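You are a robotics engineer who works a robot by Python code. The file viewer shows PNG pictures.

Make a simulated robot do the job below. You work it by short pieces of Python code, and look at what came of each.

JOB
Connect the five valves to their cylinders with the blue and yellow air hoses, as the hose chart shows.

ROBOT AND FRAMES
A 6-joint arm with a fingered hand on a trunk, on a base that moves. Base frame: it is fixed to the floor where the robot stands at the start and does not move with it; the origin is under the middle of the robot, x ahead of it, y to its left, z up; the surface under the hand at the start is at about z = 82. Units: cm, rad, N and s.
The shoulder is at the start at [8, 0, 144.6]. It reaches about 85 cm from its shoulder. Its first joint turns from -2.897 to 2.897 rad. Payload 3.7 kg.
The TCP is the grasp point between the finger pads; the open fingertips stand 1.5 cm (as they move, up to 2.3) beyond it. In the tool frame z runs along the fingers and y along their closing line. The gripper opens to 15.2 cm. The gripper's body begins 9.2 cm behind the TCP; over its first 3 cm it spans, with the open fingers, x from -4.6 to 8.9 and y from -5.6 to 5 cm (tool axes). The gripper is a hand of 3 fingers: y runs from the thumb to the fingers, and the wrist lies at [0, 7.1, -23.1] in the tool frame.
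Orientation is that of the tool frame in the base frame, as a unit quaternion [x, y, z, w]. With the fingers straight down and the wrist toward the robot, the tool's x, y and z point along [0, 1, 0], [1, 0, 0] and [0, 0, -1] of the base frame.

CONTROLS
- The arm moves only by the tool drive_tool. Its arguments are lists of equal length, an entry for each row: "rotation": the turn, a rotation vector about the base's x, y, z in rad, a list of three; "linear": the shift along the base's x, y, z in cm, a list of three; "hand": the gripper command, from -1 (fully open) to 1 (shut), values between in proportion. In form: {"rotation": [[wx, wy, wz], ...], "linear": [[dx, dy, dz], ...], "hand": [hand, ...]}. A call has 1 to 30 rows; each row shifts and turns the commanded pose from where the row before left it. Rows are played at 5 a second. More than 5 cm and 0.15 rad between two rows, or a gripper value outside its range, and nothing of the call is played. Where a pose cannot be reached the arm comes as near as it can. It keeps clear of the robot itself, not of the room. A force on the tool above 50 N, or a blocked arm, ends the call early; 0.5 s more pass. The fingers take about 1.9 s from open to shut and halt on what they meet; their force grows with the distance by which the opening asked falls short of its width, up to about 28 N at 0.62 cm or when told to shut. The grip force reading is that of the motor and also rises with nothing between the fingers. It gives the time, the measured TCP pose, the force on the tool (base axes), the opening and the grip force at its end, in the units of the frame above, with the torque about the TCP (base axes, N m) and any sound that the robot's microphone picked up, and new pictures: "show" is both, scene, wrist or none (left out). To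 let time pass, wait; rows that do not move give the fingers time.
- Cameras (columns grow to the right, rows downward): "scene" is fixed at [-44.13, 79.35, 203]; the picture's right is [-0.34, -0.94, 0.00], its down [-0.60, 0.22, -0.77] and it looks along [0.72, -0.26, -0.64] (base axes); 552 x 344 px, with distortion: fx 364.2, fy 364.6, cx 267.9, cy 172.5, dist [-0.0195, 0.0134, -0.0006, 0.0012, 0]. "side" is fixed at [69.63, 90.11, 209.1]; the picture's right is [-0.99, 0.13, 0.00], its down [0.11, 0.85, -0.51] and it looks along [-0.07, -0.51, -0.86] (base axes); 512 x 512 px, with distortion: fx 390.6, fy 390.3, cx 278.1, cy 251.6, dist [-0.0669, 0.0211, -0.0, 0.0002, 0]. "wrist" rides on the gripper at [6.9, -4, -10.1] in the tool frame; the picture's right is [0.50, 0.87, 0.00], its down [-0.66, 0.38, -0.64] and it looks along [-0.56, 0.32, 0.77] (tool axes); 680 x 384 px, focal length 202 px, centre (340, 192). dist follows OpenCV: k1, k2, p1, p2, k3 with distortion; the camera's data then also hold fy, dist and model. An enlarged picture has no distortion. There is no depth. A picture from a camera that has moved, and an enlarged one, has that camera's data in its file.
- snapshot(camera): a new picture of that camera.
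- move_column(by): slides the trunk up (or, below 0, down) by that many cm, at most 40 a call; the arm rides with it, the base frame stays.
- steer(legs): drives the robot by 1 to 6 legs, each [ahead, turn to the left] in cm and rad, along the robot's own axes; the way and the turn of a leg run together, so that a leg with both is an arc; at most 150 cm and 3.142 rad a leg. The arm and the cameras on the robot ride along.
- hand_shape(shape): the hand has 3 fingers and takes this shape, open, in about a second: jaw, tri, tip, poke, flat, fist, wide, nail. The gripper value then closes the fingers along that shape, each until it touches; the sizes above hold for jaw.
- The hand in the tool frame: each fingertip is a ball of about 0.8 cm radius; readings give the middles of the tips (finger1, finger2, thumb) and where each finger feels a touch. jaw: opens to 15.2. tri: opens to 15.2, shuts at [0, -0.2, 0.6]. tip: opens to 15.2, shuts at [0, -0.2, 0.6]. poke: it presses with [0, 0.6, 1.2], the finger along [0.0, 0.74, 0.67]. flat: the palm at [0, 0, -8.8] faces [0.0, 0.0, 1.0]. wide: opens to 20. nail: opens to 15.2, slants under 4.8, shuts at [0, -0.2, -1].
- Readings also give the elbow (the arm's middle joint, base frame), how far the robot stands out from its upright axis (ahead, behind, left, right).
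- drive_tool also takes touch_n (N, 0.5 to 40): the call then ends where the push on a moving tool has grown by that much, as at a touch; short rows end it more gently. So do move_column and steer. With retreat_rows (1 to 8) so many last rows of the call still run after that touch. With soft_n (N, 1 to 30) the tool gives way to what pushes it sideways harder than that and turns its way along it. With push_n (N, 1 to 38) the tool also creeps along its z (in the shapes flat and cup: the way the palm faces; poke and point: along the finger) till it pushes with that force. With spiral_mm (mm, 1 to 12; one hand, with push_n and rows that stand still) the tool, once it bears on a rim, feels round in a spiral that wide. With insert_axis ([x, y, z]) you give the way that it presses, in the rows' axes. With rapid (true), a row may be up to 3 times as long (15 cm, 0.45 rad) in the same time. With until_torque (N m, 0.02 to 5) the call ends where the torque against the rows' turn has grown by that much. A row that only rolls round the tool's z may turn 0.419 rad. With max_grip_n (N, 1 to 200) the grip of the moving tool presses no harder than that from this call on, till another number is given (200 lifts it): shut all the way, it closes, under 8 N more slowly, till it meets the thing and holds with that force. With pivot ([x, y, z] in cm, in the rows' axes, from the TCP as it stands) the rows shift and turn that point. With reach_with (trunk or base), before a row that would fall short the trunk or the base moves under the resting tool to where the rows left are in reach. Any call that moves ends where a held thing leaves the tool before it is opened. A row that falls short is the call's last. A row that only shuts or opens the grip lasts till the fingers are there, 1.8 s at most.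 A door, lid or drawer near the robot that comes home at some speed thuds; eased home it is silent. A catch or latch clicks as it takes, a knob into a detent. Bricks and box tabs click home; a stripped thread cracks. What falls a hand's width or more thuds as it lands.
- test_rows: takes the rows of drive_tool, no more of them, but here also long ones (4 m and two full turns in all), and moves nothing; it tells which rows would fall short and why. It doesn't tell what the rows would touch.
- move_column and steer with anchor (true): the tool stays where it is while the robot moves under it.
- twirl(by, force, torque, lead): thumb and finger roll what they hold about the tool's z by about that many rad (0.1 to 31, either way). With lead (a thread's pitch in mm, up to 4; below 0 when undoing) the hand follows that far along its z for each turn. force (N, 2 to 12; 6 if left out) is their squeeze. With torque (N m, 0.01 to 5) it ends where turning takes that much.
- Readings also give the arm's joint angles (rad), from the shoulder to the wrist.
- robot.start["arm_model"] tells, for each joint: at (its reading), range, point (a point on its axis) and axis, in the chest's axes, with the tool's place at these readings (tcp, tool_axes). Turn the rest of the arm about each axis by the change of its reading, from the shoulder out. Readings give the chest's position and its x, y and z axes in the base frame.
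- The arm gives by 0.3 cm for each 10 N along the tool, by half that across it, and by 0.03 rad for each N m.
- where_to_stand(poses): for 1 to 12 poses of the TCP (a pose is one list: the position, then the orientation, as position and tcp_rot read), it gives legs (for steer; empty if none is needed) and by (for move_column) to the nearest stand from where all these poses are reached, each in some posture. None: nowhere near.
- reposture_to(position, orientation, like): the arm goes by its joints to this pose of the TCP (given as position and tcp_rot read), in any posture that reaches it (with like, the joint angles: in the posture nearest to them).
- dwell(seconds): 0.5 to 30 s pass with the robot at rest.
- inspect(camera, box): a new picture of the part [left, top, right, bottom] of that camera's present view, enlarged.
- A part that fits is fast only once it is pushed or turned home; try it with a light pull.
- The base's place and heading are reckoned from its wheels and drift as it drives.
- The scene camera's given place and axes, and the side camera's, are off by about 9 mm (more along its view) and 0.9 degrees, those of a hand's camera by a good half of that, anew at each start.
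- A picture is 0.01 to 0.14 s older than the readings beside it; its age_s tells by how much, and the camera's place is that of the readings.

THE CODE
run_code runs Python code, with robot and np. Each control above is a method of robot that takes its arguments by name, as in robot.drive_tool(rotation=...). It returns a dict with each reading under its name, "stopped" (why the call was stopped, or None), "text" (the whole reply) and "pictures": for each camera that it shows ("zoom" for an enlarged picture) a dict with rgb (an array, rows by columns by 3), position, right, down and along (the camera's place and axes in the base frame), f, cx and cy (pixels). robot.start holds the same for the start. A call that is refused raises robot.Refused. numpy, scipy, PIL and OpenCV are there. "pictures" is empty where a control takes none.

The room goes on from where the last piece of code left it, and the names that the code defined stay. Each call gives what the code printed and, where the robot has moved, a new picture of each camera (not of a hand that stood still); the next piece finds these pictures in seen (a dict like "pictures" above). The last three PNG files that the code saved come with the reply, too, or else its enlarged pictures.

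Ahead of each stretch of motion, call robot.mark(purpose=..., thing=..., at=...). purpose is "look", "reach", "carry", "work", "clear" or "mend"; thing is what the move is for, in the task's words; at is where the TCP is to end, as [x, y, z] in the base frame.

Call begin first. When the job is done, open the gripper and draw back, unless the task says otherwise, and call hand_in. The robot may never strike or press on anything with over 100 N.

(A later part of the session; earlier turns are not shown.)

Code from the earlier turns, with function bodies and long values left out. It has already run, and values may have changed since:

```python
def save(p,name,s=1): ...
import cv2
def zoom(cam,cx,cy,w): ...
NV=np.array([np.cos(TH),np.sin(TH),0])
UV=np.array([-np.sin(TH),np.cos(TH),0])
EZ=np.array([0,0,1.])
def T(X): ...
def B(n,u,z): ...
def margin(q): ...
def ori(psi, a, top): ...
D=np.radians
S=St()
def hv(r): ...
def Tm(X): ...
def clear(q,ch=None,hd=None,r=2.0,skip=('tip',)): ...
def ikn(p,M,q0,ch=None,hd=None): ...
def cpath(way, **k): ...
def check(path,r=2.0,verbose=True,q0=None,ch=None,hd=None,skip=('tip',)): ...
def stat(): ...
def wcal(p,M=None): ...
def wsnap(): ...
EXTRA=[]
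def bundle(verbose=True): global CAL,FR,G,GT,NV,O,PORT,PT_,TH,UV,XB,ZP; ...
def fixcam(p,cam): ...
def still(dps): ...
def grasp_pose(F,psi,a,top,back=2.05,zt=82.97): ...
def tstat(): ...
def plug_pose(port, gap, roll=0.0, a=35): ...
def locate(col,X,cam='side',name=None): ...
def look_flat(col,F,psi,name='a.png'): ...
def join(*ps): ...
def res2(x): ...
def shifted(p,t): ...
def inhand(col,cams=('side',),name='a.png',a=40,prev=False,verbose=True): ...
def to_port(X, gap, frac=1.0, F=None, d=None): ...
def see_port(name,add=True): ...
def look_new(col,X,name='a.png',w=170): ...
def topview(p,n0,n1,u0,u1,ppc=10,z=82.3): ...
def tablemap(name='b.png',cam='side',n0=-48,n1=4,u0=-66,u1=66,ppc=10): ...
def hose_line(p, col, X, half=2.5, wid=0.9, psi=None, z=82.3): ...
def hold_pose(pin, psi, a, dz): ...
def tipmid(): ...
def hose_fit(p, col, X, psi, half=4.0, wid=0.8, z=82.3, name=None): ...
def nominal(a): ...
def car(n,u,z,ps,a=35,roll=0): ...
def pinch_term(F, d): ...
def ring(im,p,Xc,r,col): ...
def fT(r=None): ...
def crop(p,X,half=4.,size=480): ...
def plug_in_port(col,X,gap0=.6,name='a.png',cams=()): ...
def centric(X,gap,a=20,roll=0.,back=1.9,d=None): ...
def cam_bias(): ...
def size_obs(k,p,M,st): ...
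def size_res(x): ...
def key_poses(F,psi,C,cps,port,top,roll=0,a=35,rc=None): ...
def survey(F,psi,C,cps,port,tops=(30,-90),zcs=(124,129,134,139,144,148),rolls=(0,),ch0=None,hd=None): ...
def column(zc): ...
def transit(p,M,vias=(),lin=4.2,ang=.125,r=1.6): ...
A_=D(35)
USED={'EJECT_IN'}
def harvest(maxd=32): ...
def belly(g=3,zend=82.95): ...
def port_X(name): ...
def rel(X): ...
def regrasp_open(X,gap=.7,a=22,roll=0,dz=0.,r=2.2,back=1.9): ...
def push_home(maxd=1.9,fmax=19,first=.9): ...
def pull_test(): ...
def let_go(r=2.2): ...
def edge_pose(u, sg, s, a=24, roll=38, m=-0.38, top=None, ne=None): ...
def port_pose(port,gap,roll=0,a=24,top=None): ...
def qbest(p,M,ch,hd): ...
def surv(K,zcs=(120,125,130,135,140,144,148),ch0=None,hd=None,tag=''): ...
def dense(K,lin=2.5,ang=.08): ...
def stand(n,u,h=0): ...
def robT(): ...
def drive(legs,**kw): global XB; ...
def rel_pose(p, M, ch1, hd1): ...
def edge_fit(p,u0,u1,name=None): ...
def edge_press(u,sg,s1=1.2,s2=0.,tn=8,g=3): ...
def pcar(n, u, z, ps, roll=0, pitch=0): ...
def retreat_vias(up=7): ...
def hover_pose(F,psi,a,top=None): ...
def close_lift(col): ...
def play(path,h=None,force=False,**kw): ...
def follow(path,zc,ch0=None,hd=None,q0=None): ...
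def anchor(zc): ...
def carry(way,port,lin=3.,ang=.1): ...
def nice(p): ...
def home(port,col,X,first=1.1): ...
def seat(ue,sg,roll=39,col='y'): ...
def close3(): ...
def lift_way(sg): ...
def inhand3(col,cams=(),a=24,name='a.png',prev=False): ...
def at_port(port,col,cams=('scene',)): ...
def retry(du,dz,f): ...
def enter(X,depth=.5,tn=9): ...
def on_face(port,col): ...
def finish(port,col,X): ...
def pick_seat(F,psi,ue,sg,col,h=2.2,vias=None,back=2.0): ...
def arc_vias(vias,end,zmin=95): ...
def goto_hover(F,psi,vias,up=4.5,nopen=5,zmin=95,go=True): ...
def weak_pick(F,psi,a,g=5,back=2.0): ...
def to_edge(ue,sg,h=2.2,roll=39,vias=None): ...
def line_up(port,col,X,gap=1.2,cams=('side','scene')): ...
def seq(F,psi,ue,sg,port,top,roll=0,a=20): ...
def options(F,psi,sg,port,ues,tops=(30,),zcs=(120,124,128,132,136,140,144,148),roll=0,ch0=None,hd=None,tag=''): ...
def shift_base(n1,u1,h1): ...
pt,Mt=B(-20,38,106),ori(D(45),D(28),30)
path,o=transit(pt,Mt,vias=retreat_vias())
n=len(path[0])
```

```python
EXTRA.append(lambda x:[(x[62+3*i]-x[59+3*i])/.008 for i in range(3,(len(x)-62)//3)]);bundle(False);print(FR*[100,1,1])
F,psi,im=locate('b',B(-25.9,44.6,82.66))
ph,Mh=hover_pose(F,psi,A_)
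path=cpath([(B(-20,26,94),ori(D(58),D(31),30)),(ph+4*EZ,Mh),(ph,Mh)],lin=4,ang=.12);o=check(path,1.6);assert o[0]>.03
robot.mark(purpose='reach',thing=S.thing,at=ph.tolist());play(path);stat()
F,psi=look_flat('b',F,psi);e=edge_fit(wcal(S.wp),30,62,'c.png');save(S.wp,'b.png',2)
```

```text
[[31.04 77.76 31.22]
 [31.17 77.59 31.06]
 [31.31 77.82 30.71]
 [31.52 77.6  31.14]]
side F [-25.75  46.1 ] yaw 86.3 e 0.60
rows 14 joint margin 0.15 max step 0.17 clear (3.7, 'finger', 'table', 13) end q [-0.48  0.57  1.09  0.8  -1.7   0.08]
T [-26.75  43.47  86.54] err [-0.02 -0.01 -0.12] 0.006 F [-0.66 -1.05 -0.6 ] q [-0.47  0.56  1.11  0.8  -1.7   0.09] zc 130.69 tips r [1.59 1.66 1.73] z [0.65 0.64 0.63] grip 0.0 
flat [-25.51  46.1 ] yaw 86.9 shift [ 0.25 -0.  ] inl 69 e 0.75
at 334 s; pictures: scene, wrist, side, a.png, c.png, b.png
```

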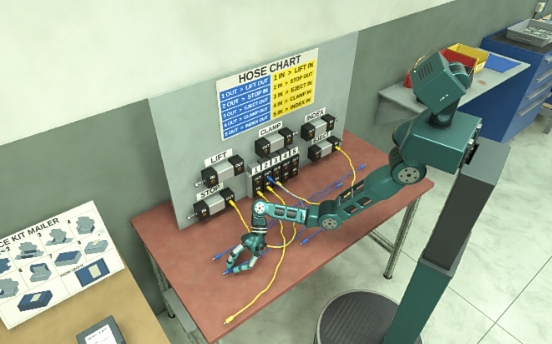

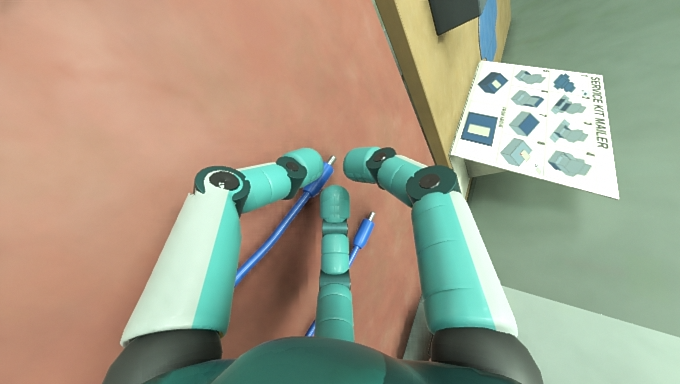

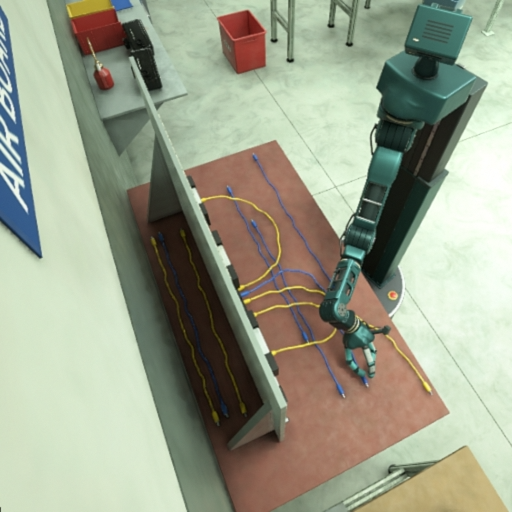

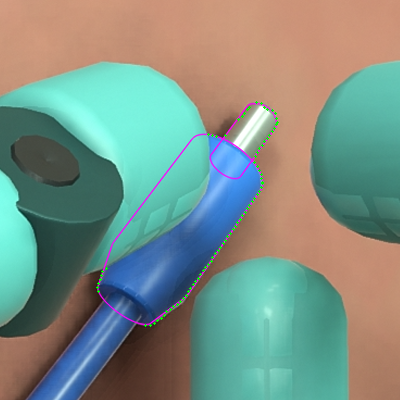

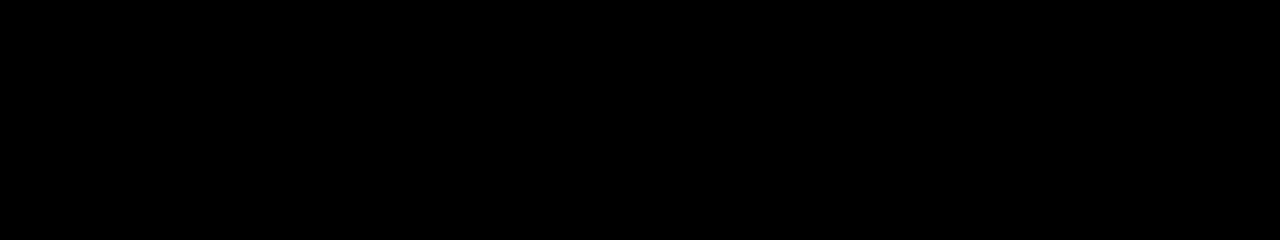

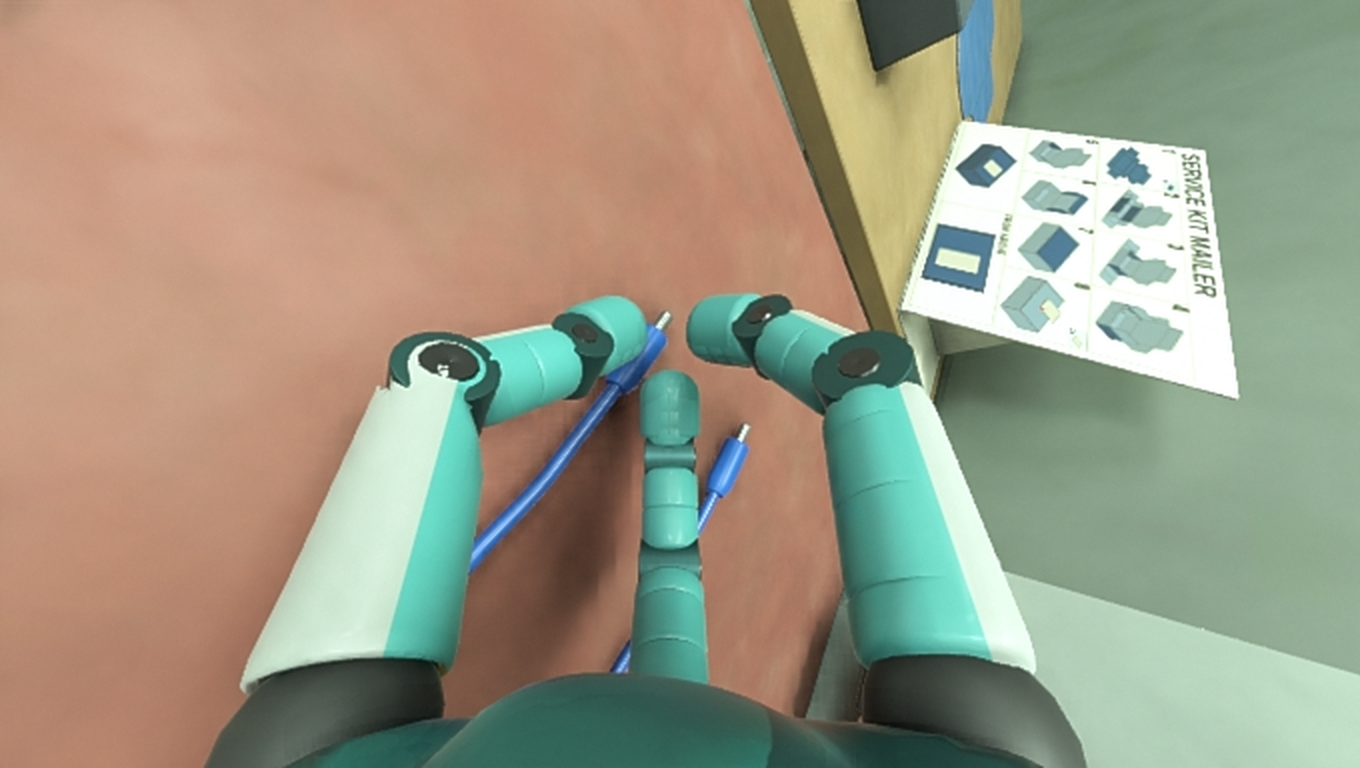

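```python
NE=-44.97
ok=pick_seat(F,psi,38.5,1,'b',h=2.3);print(ok)
```

```text
pinch: tips z [82.87 82.97] F [ 1.08 -0.88  0.9 ] w 1.57 g 2.9 tips r [1.   1.46 1.51] z [0.52 0.72 0.67] touch [None, [-1.14, 0.21, 0.65], [-0.35, -1.07, 0.52]] 
rows 18 joint margin 0.33 max step 0.15 clear (0.9, 'finger', 'table', 12) end q [-1.02 -0.13  1.89  0.23 -1.2   0.15]
F [-0.03 -0.1   1.2 ] w 1.57 g 2.6 tips r [1.05 1.46 1.51] z [0.41 0.72 0.67] touch [None, [-1.1, 0.12, 0.58], [-0.34, -1.0, 0.69]] 
sunk, stopped False s 0.33 side 0.08
F [-0.84 -1.62  6.3 ] w 1.8 g 0.0 tips r [1.26 1.69 1.59] z [0.43 0.59 0.57] touch [[0.57, 0.18, 0.81], [-1.06, 0.36, 0.51], [-0.12, -0.85, 0.73]] 
 tips [[-46.26, 39.12, 83.78], [-43.82, 38.43, 83.21], [-46.06, 38.44, 81.45]] touch [[-45.82, 39.2, 83.14], [-44.38, 38.4, 82.91], [-45.62, 38.68, 82.03]]
True
at 344 s; pictures: scene, wrist, side, c.png, b.png
```

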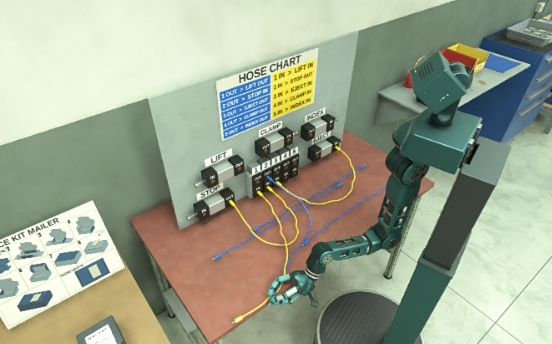

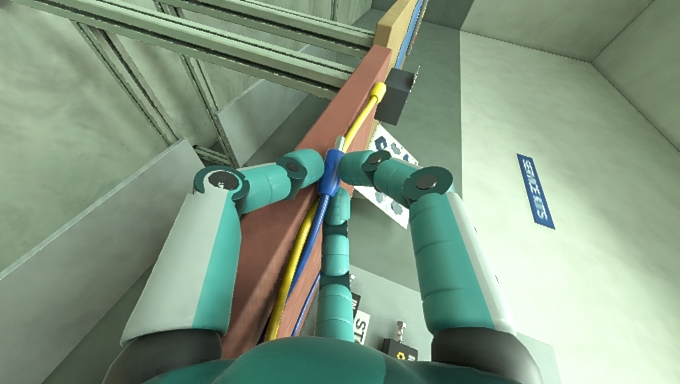

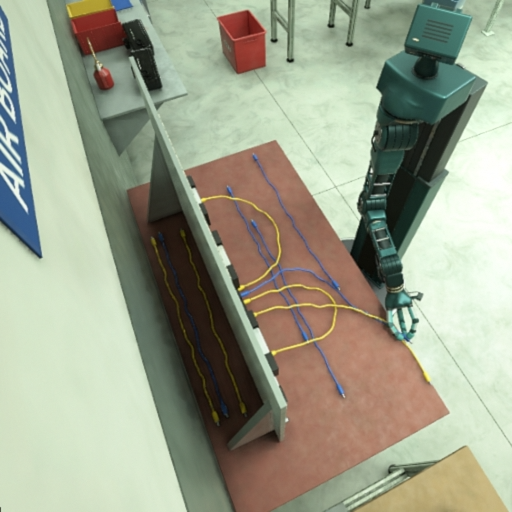

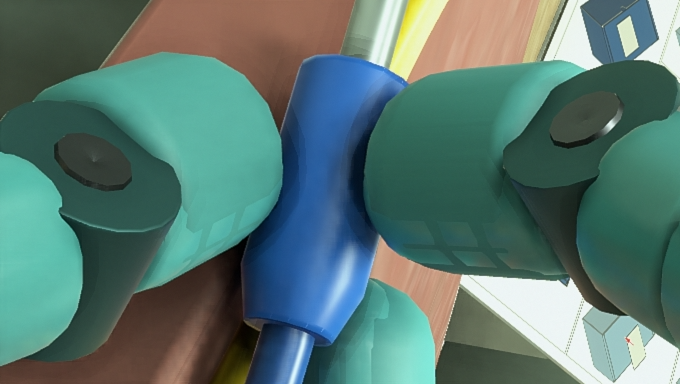

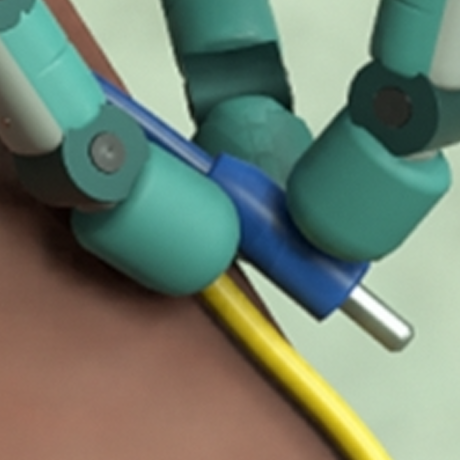

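```python
play(still([.08*S.up,.08*S.up,.05*S.up,0*EZ]),hv(1.0),max_grip_n=16);tstat()
robot.mark(purpose='carry',thing=S.thing+' to STOP IN',at=plug_pose('STOP_IN',2,0,24)[0].tolist())
play(cpath(lift_way(1),lin=1.2,ease=1));tstat()
F_,d_=inhand3('b',cams=('side','scene'));tablemap('c.png')
```

```text
F [1.96 0.83 3.1 ] w 1.58 g 16.0 tips r [0.99 1.39 1.39] z [0.29 0.52 0.51] touch [[0.59, 0.03, 0.91], [-0.86, 0.38, 0.42], [-0.09, -0.86, 0.54]] 
 tips [[-46.1, 38.84, 83.73], [-44.13, 38.33, 83.1], [-46.08, 38.39, 81.72]] touch [[-45.88, 39.22, 83.03], [-44.59, 38.34, 83.07], [-45.71, 38.47, 82.14]]
F [ 0.09  1.23 -0.2 ] w 1.46 g 10.5 tips r [0.99 1.44 1.47] z [0.29 0.48 0.58] touch [[0.46, 0.07, 0.63], [-0.92, 0.3, 0.46], [-0.09, -0.93, 0.59]] 
 tips [[-46.56, 39.67, 87.07], [-44.56, 39.17, 86.62], [-46.47, 39.23, 84.94]] touch [[-46.28, 39.75, 86.45], [-45.01, 39.16, 86.3], [-46.19, 39.32, 85.4]]
in hand: moved [-0.18 -0.32 -0.01] turned 10.0 beta 29.3 inl [42, 50, 47] | yaw 103.5 pitch -9.9 tip [-46.58  42.17  85.2 ] offs [array([ 0.17,  0.07, -0.07]), array([0.12, 0.05, 0.06])]
 lower tips behind F 1.94 top 1.47 dist [1.53, 1.5, 0.95] side 16.5
at 350 s; pictures: scene, wrist, side, a.png, c.png
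```

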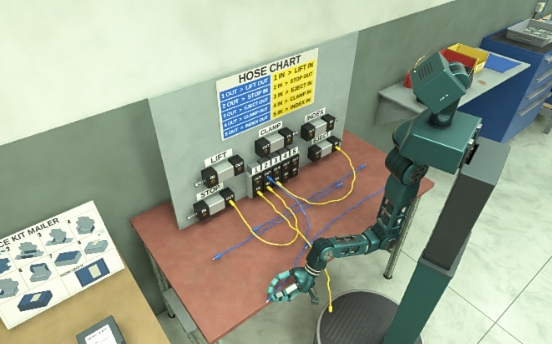

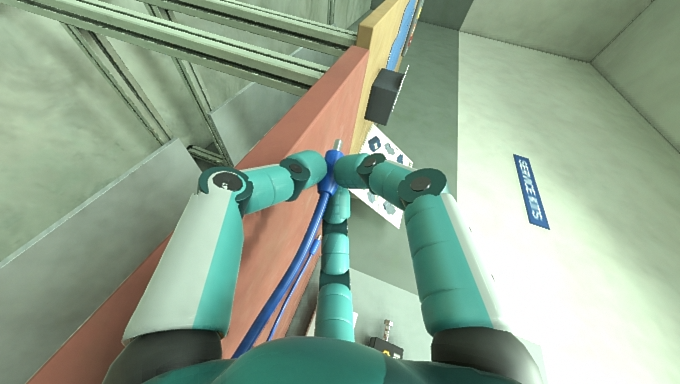

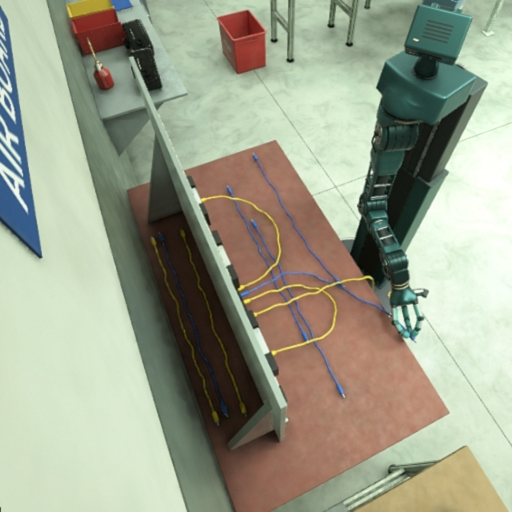

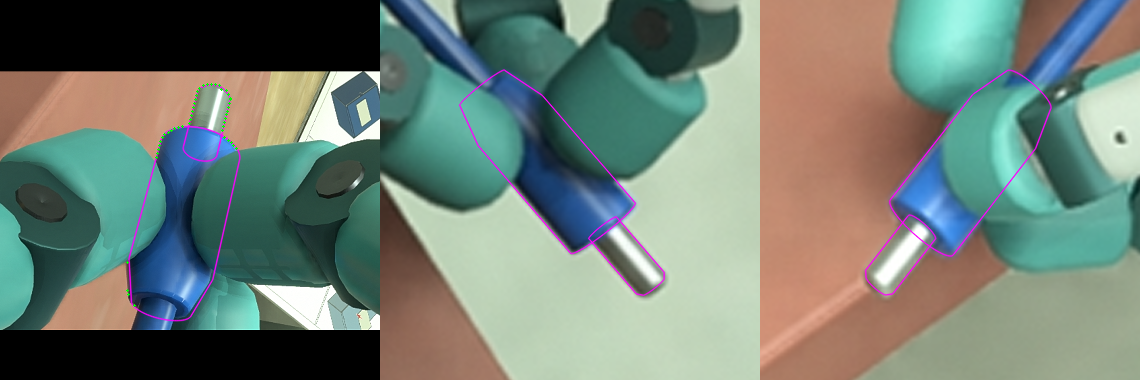

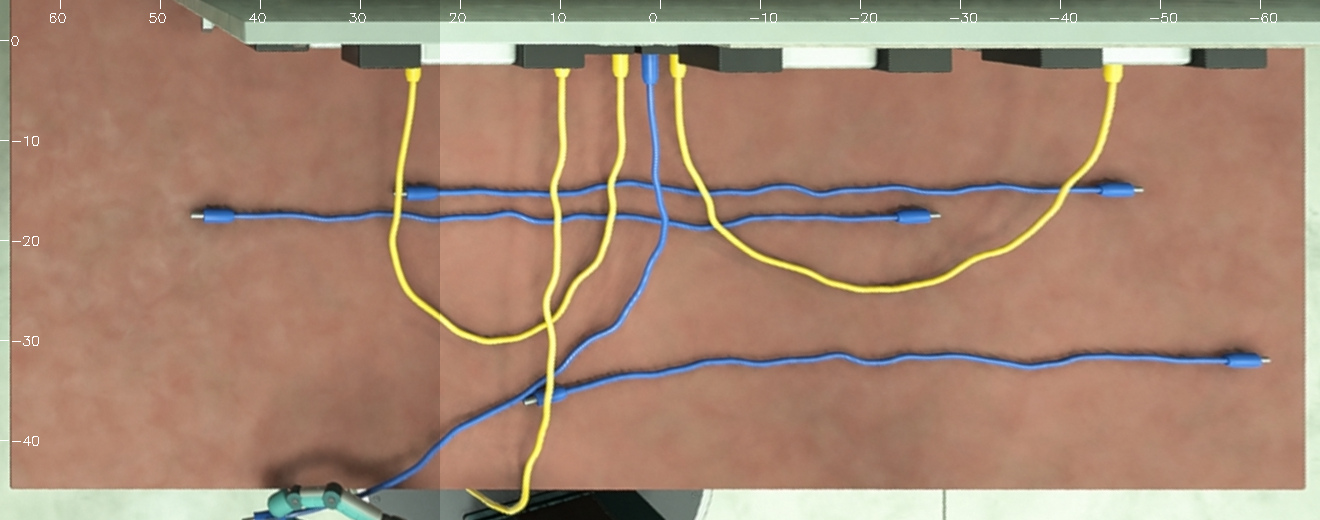

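```python
pp,Mp=plug_pose('STOP_IN',2.2,0,24)
carry([pcar(-37,43,88.5,98,-18),pcar(-23,44,91,55,-3),pcar(-12,40.5,91,12),pcar(-7,39.7,89.7,1),(pp,Mp)],'STOP_IN',lin=2.6,ang=.09)
X=at_port('STOP_IN','b',cams=('side','scene'))
```

```text
row 26 too far
body/joint margin None
Traceback (most recent call last):
  File "code157", line 2, in <module>
    carry([pcar(-37,43,88.5,98,-18),pcar(-23,44,91,55,-3),pcar(-12,40.5,91,12),pcar(-7,39.7,89.7,1),(pp,Mp)],'STOP_IN',lin=2.6,ang=.09)
    ~~~~~^^^^^^^^^^^^^^^^^^^^^^^^^^^^^^^^^^^^^^^^^^^^^^^^^^^^^^^^^^^^^^^^^^^^^^^^^^^^^^^^^^^^^^^^^^^^^^^^^^^^^^^^^^^^^^^^^^^^^^^^^^^^^^
  File "code131", line 3, in carry
    assert o and o[0]>.03 and o[1]<.35 and o[2][0]>0
           ^^^^^^^^^^^^^^^^^^^^^^^^^^^^^^^^^^^^^^^^^
AssertionError
at 350 s; pictures: none, as the robot has not moved
```

```python
def port_opts(port,rolls=(-30,-15,0,15,30,45),zcs=None):
    for roll in rolls:
        s='roll %d: '%roll
        for zc in zcs or (S.ch[2]-8,S.ch[2]-4,S.ch[2],S.ch[2]+4):
            ch=S.ch.copy();ch[2]=zc;qs=[ikn(*plug_pose(port,g_,D(roll),24),S.q,ch) for g_ in(3,-2.6)]
            if any(q is None for q in qs): s+='| %.0f far '%zc;continue
            qc=ikn(*plug_pose(port,-1.25,D(roll),24),S.q,ch)
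            s+='| %.0f m%.2f e%.1f w%.1f c%.1f '%(zc,min(margin(q) for q in qs),qs[1][2],qs[1][4],clear(qc,ch,S.hd,1.3)[0])
        print(s)
port_opts('STOP_IN')
```

```text
roll -30: | 123 far | 127 far | 131 far | 135 far 
roll -15: | 123 far | 127 far | 131 far | 135 far 
roll 0: | 123 far | 127 far | 131 far | 135 far 
roll 15: | 123 m0.76 e0.8 w-0.6 c2.1 | 127 m0.52 e0.6 w-0.5 c2.1 | 131 far | 135 far 
roll 30: | 123 m0.77 e1.0 w-0.5 c2.0 | 127 m0.70 e0.8 w-0.3 c2.0 | 131 m0.43 e0.5 w0.1 c2.0 | 135 far 
roll 45: | 123 m0.65 e1.0 w-0.3 c2.0 | 127 m0.56 e0.9 w-0.2 c2.0 | 131 m0.33 e0.6 w0.1 c2.0 | 135 far
at 350 s; pictures: none, as the robot has not moved
```

```python
carry([pcar(-37,43,90,98,-16),pcar(-24,44,96.5,58,4)],'STOP_IN',lin=2.6,ang=.09)
column(124.8);F_,d_=inhand3('b',cams=('side','scene'),prev=True)
pp,Mp=plug_pose('STOP_IN',2.2,D(20),24)
carry([pcar(-13,41,90.6,15,16),pcar(-7,39.7,89.6,1,20),(pp,Mp)],'STOP_IN',lin=2.6,ang=.09)
X=at_port('STOP_IN','b',cams=('side','scene'))
```

```text
rows 16 joint margin 0.53 max step 0.10 clear (1.9, 'finger', 'table', 1) end q [-0.67  0.3   1.83  0.5  -1.32  1.01]
body/joint margin (0.53, 0.1)
T [-25.13  42.1   97.16] err [-0.25 -0.03 -0.01] 0.004 F [-0.47 -0.79 -0.3 ] q [-0.67  0.29  1.84  0.5  -1.32  1.01] zc 130.6 tips r [0.93 1.44 1.47] z [0.3  0.48 0.58] grip 11.2 
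F [-0.47 -0.79 -0.3 ] w 1.46 g 11.2 tips r [0.93 1.44 1.47] z [0.3  0.48 0.58] touch [[0.38, 0.02, 0.76], [-0.93, 0.34, 0.46], [-0.18, -0.9, 0.59]] 
in hand: moved [-0.05  0.2   0.05] turned 1.9 beta 28.8 inl [44, 43, 37] | yaw 56.3 pitch 0.2 tip [-23.21  44.97  90.77] offs [array([ 0.13,  0.  , -0.02]), array([0.12, 0.03, 0.09])]
 lower tips behind F 1.95 top 1.48 dist [1.41, 1.37, 1.1] side 14.6
rows 15 joint margin 0.71 max step 0.12 clear (5.2, 'finger', 'table', 14) end q [-0.64  0.68  1.08 -0.29 -0.67  2.13]
body/joint margin (0.69, 0.12)
T [-5.8  39.02 89.8 ] err [-0.14 -0.31 -0.09] 0.004 F [ 0.07 -0.76  0.2 ] q [-0.64  0.67  1.1  -0.29 -0.68  2.12] zc 124.79 tips r [0.78 1.44 1.47] z [0.28 0.48 0.58] grip 11.0 
F [ 0.07 -0.76  0.2 ] w 1.44 g 11.0 tips r [0.78 1.44 1.47] z [0.28 0.48 0.58] touch [[0.3, -0.01, 0.54], [-0.93, 0.29, 0.49], [-0.15, -0.92, 0.59]] 
ports [('STOP_IN', [0.26, 0.09, -0.04])]
STOP_IN seen [ 0.05 39.65 89.25] model [ 0.   39.61 89.29] e 0.49 n 188
in hand: moved [-0.07 -0.1   0.28] turned 0.5 beta 28.7 inl [43, 56, 10] | yaw 0.9 pitch -0.0 tip [-2.43 39.39 89.  ] offs [array([ 0.13,  0.12, -0.01]), array([-0.05,  0.19, -0.07])]
 lower tips behind F 2.16 top 1.80 dist [1.5, 1.35, 1.09] side 15.1
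rel [2.46 0.27 0.27]
at 359 s; pictures: scene, wrist, side, a.png, b.png
```

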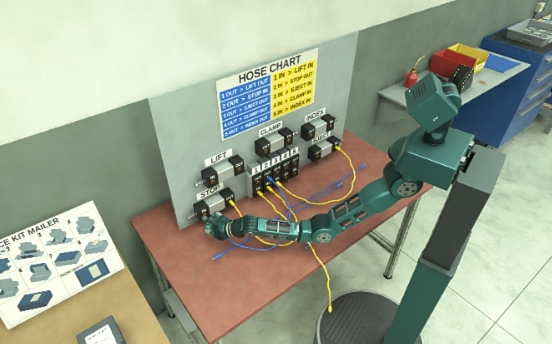

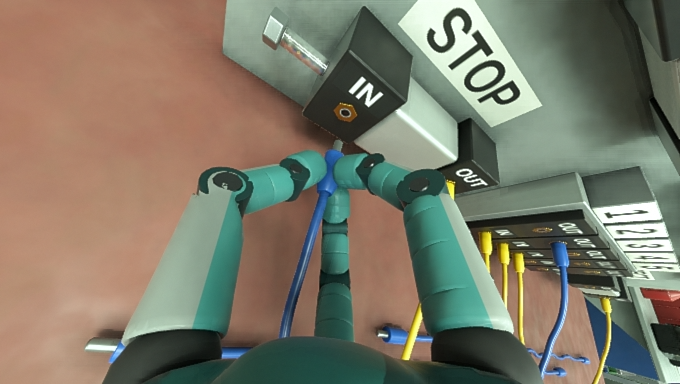

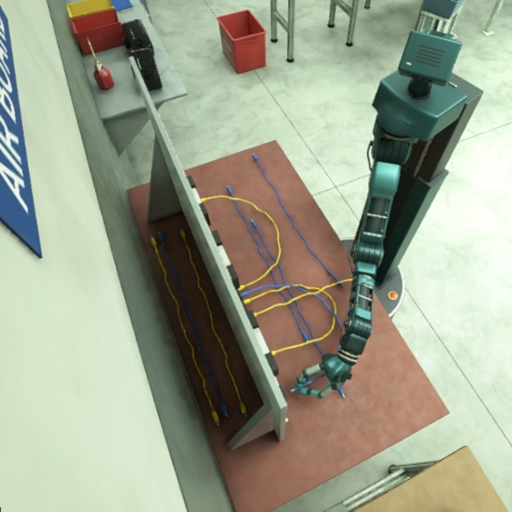

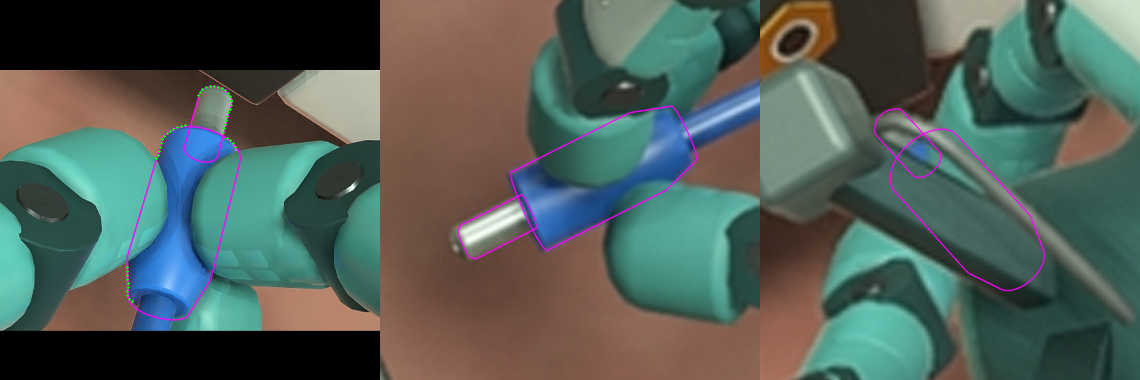

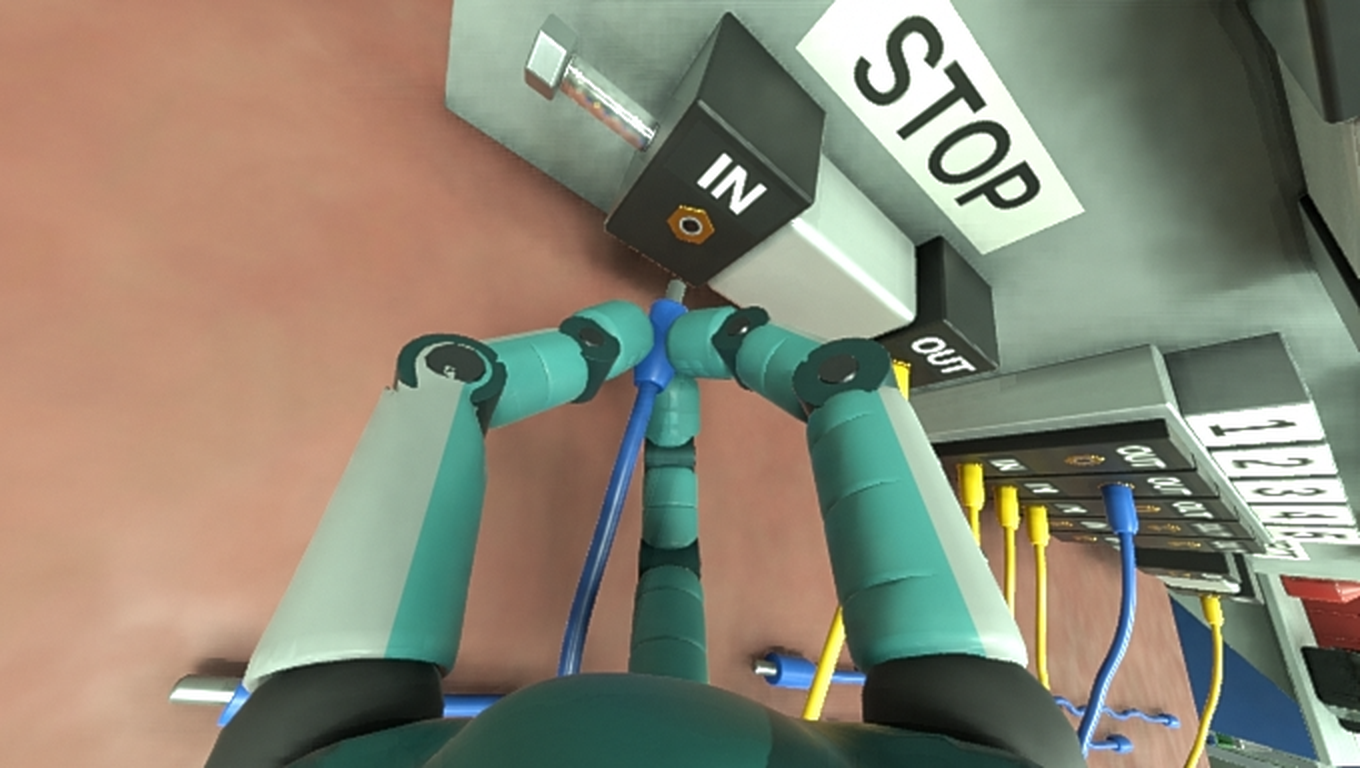

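```python
inhand3('b',cams=('side',),prev=True);print(rel(X))
robot.mark(purpose='work',thing=S.thing+' into STOP IN',at=(S.cp+3.6*NV).tolist())
dep,f,st=enter(X,depth=.45,tn=6);tstat()
S.wp=wsnap();plug_in_port('b',X,.8,cams=('side',));save(wcal(zoom('wrist',335,160,114)),'b.png')
```

```text
in hand: moved [-0.01  0.01  0.03] turned 0.1 beta 28.7 inl [44, 58] | yaw 0.8 pitch -0.1 tip [-2.41 39.38 88.97] offs [array([ 0.16,  0.13, -0.01])]
 lower tips behind F 2.18 top 1.81 dist [1.51, 1.33, 1.1] side 15.0
[2.44 0.28 0.3 ]
entered 0.25, stopped False F [-3.57 -0.32  2.1 ] w 1.39 g 16.2 tips r [0.78 1.44 1.41] z [0.28 0.48 0.61] touch [[0.56, -0.03, 0.95], [-0.87, 0.29, 0.34], [-0.09, -0.95, 0.57]] 
F [-3.57 -0.32  2.1 ] w 1.39 g 16.2 tips r [0.78 1.44 1.41] z [0.28 0.48 0.61] touch [[0.56, -0.03, 0.95], [-0.87, 0.29, 0.34], [-0.09, -0.95, 0.57]] 
 tips [[-2.78, 39.16, 90.73], [-3.51, 38.63, 89.05], [-2.73, 40.9, 89.82]] touch [[-2.23, 39.55, 90.28], [-3.46, 39.14, 89.36], [-2.85, 40.43, 89.77]]
gap 1.18 yaw -3.8 pitch -5.5 inl [31, 38]
at 362 s; pictures: scene, wrist, side, a.png, b.png
```

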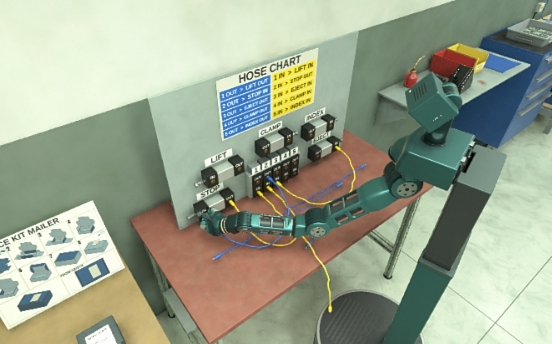

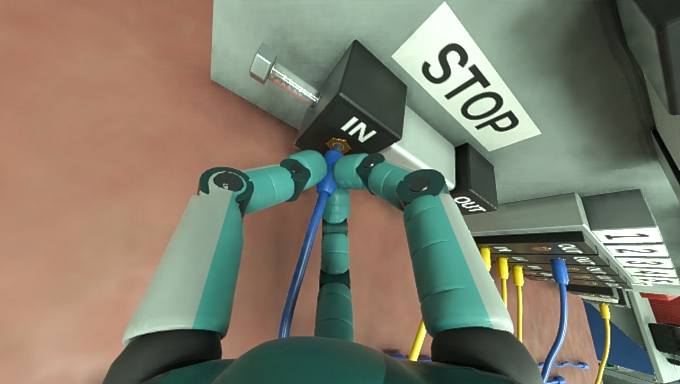

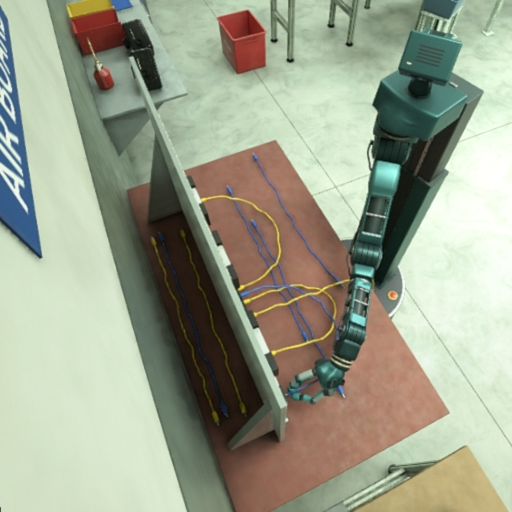

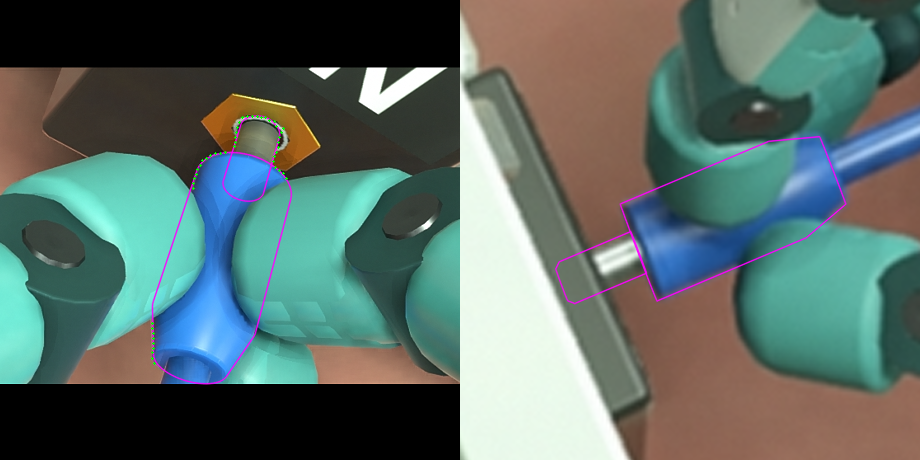

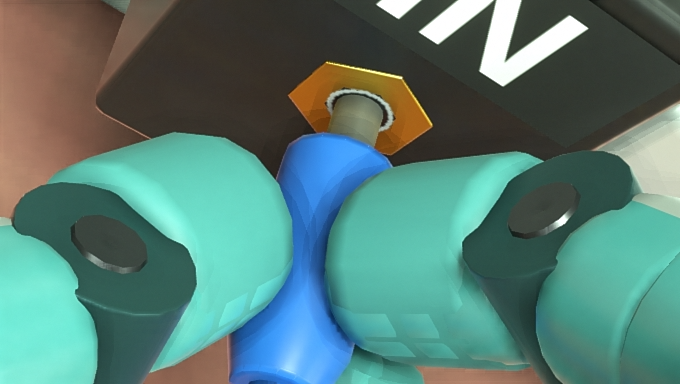

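```python
play(still([.1*EZ+.1*NV]))
h=push_home(maxd=1.9,first=.8,fmax=16);tstat();print(h)
if h:
    ok=pull_test()
    if ok:
        robot.mark(purpose='clear',thing=S.thing+' in STOP IN',at=S.cp.tolist())
        let_go();USED.add('STOP_IN');S.wp=wsnap();plug_in_port('b',X,.1);tablemap('c.png');print(len(USED),'seated')
else: S.wp=wsnap();plug_in_port('b',X,.6,cams=('side',))
```

```text
push 0.80 moved 0.27 [-12.2  -1.3   2.5] None
 push 1.10 moved 0.33 [-15.9  -2.8   2.6] None
 push 1.40 moved 0.43 [-20.2  -2.2   3.2] None
F [-20.15  -2.24   3.2 ] w 1.5 g 15.5 tips r [0.78 1.27 1.34] z [0.28 0.46 0.5 ] touch [[0.5, 0.07, 1.06], [-0.87, 0.31, 0.23], [-0.09, -0.91, 0.66]] 
 tips [[-2.21, 39.23, 90.9], [-2.9, 38.82, 89.33], [-2.3, 40.9, 89.99]] touch [[-1.59, 39.51, 90.35], [-2.99, 39.2, 89.58], [-2.21, 40.45, 89.9]]
None
gap 0.88 yaw -5.4 pitch -8.1 inl [15, 43]
at 365 s; pictures: scene, wrist, side, a.png
```

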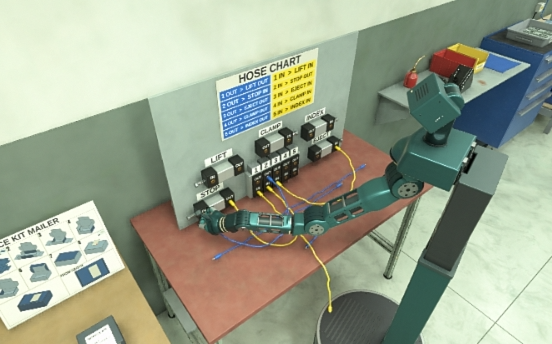

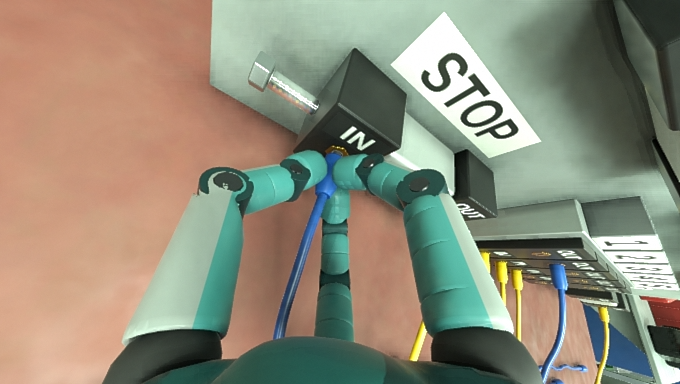

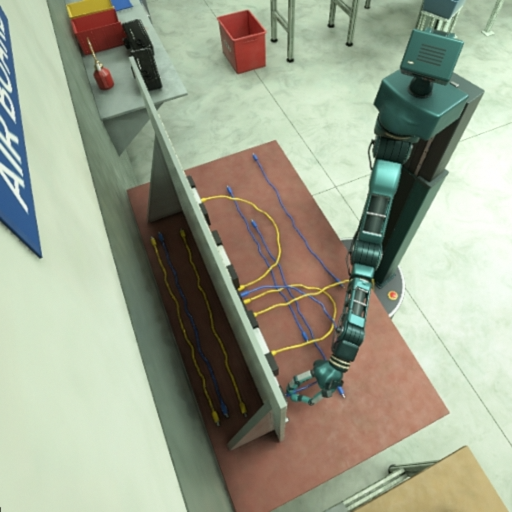

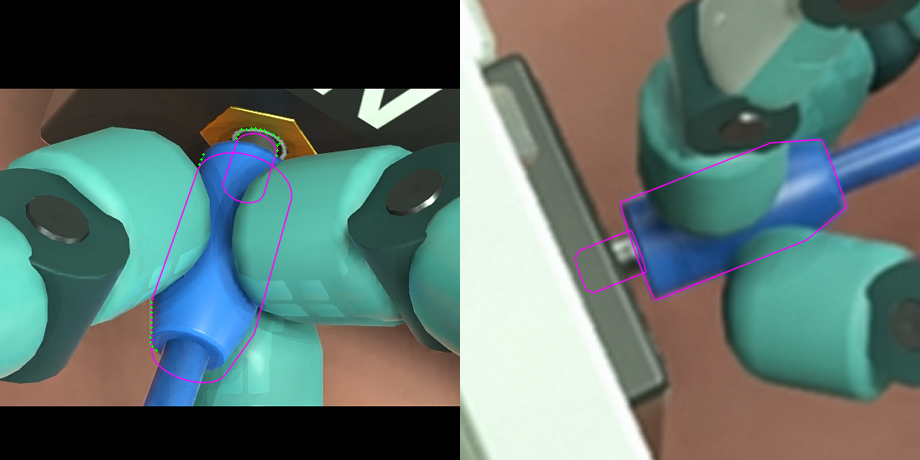

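```python
robot.mark(purpose='mend',thing=S.thing+' in STOP IN',at=centric(X,.65,21,20)[0].tolist())
play(still([-.4*NV,-.45*NV,-.4*NV-.08*EZ+-.05*UV,0*EZ]));print(fT())
off=S.cp-S.p;print(off)
regrasp_open(X,.65,a=21,roll=15,dz=0.,r=2.1,back=1.75);tstat()
S.wp=wsnap();X=port_X('STOP_IN');F_,d_,gap=plug_in_port('b',X,.65,cams=('side',))
c=F_-1.75*d_;dp=c-(S.p+S.M@S.tips.mean(0));print('centre shift',[dp@NV,dp@UV,dp[2]])
```

```text
[-3.61  0.21  2.1 ]
[ 0.39  0.05 -0.2 ]
rows 9 joint margin 0.85 max step 0.13 clear (2.6, 'finger', 'STOP', 0) end q [-0.55  0.67  0.98  0.06 -0.5   1.56]
F [ 0.15  1.11 -0.3 ] w 2.55 g 0.0 tips r [2.09 2.08 2.03] z [0.62 0.64 0.53] touch None 
 tips [[-1.36, 39.08, 90.9], [-2.45, 38.1, 87.66], [-2.56, 41.56, 88.61]] touch None
STOP_IN seen [-0.01 39.54 89.35] model [ 0.   39.61 89.29] e 0.34 n 72
gap 0.89 yaw -3.1 pitch -3.0 inl [65, 65]
centre shift [np.float64(-0.512190334494286), np.float64(0.12006359931425874), np.float64(0.40288089018227424)]
at 369 s; pictures: scene, wrist, side, a.png
```

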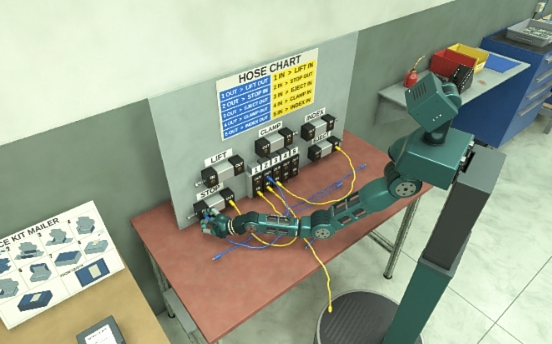

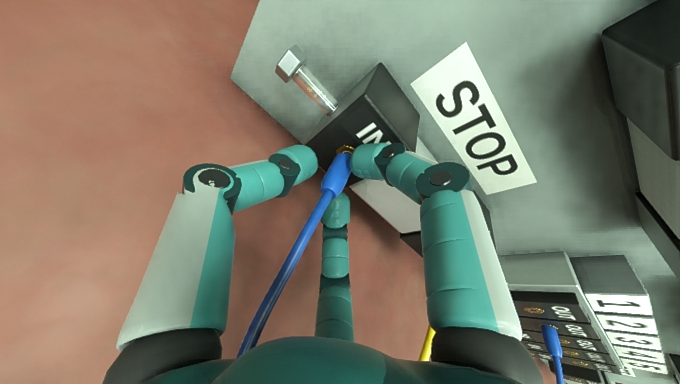

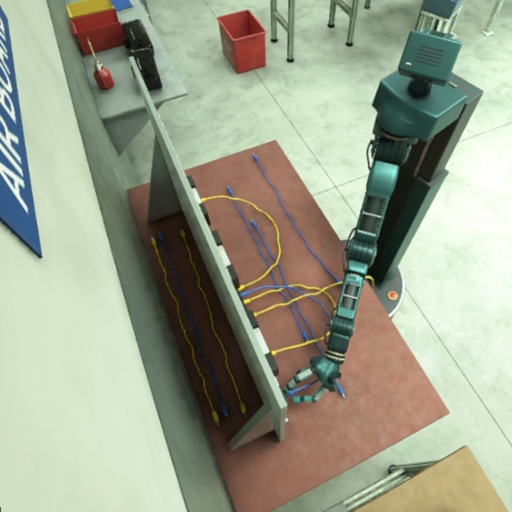

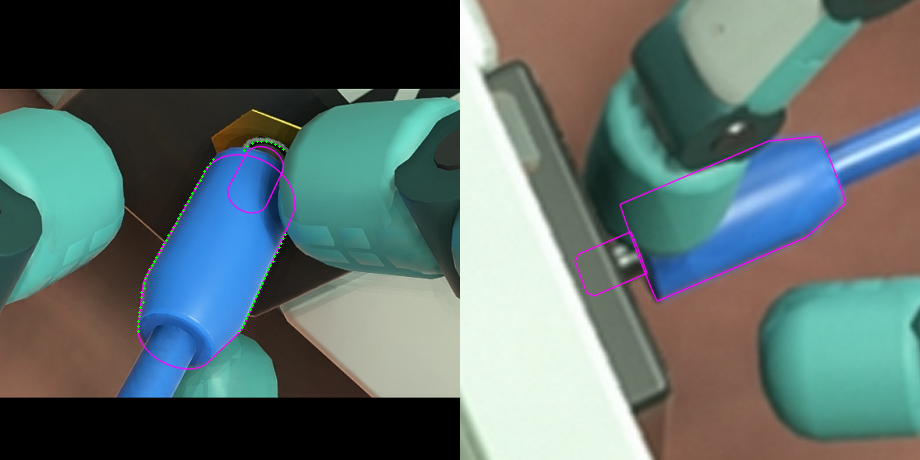

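```python
dp=-.33*NV+.04*UV+.28*EZ
play(still([dp/2,dp/2,0*EZ,0*EZ,0*EZ,0*EZ]),[hv(1.9),hv(1.7)]+[hv(1.0)]*4,max_grip_n=18);tstat()
f=fT();c=np.clip(f[1:]/25,-.2,.2)
if np.abs(f[1:]).max()>2: play(still([c[0]*UV+c[1]*EZ,0*EZ]));print(fT())
print(home('STOP_IN','b',X,first=1.2))
```

```text
F [ 2.19 -1.02  1.8 ] w 1.91 g 17.7 tips r [1.36 1.29 1.25] z [0.35 0.32 0.4 ] touch [[0.73, 0.51, 0.65], [-0.6, 0.24, 0.25], [-0.01, -0.86, 0.3]] 
 tips [[-2.16, 39.19, 90.79], [-2.91, 38.58, 88.69], [-2.86, 40.67, 89.17]] touch [[-2.05, 39.23, 90.24], [-2.89, 39.09, 89.1], [-2.86, 40.31, 89.37]]
 push 1.20 moved 0.27 [-13.7  -3.4   3.7] None
HEARD snap
 push 1.50 moved 0.74 [-11.5  -2.2   3.6] snap
F [-11.52  -2.18   3.6 ] w 1.98 g 23.9 tips r [1.3  1.16 1.21] z [0.24 0.29 0.32] touch [[0.8, 0.47, 0.83], [-0.6, 0.3, 0.31], [0.01, -0.75, 0.18]] 
pull [6.4 0.7 1.2] moved -0.07
F [ 0.48 -0.47 -0.1 ] w 2.62 g 0.1 tips r [1.84 1.67 1.71] z [0.39 0.4  0.39] touch None 
gap 0.11 yaw -0.1 pitch 0.7 inl [60]
7 seated
True
at 375 s; pictures: scene, wrist, side, a.png, c.png
```

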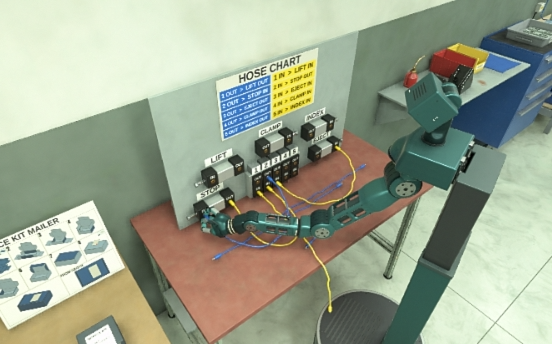

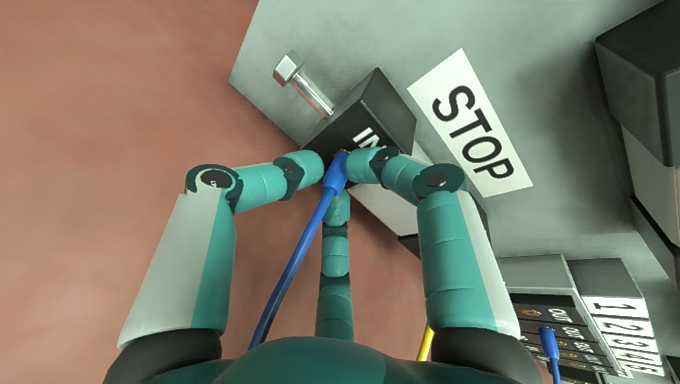

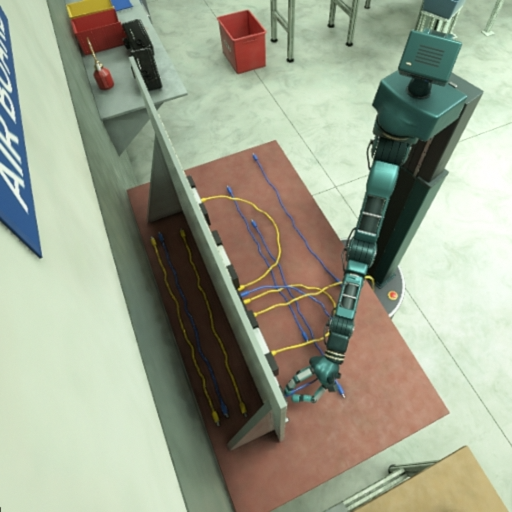

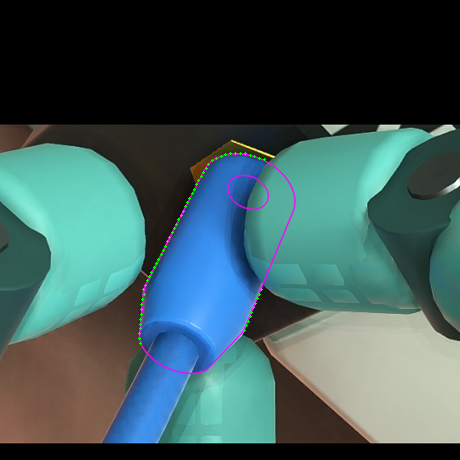

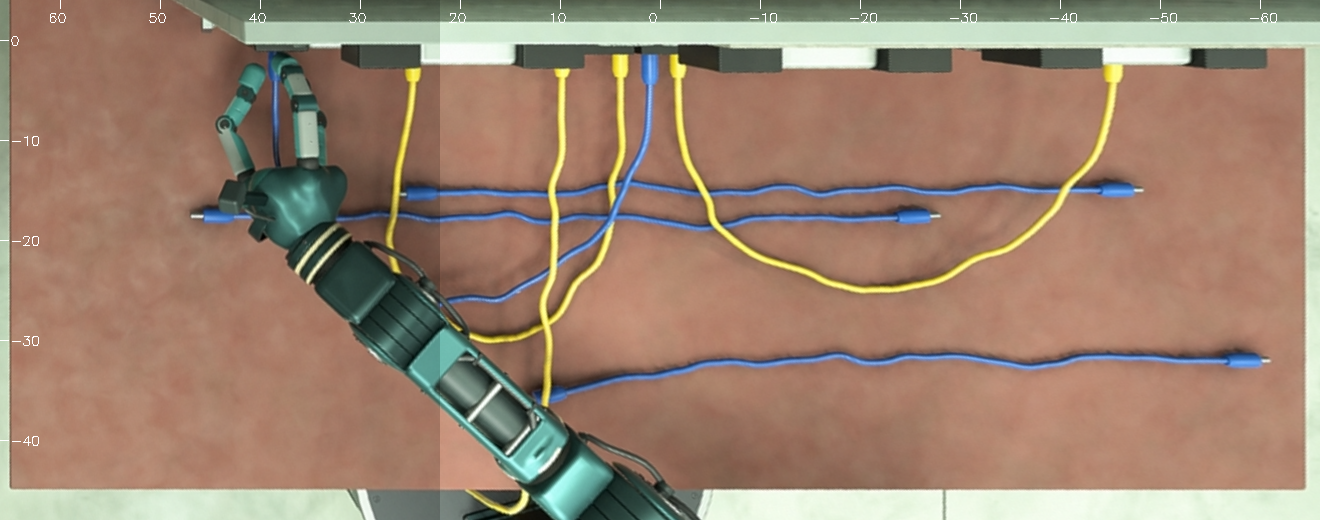

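```python
ps=fixcam(zoom('scene',320,275,130),'scene');pd=fixcam(zoom('side',372,282,70),'side')
def grid(p):
    im=p['rgb'].copy()
    for x in range(0,im.shape[1],50): cv2.putText(im,str(x),(x,10),0,.35,(255,255,255),1);cv2.line(im,(x,0),(x,5),(255,255,255))
    for y in range(50,im.shape[0],50): cv2.putText(im,str(y),(6,y+3),0,.35,(255,255,255),1);cv2.line(im,(0,y),(5,y),(255,255,255))
    return im
save(grid(ps),'a.png',2);save(grid(pd),'b.png')
print(T(ps['position']),T(pd['position']))
pz=fixcam(zoom('scene',330,306,50),'scene');save(grid(pz),'c.png')
```

```text
[-101.29   83.08  203.36] [ 10.22  58.73 209.26]
at 375 s; pictures: a.png, b.png, c.png
```

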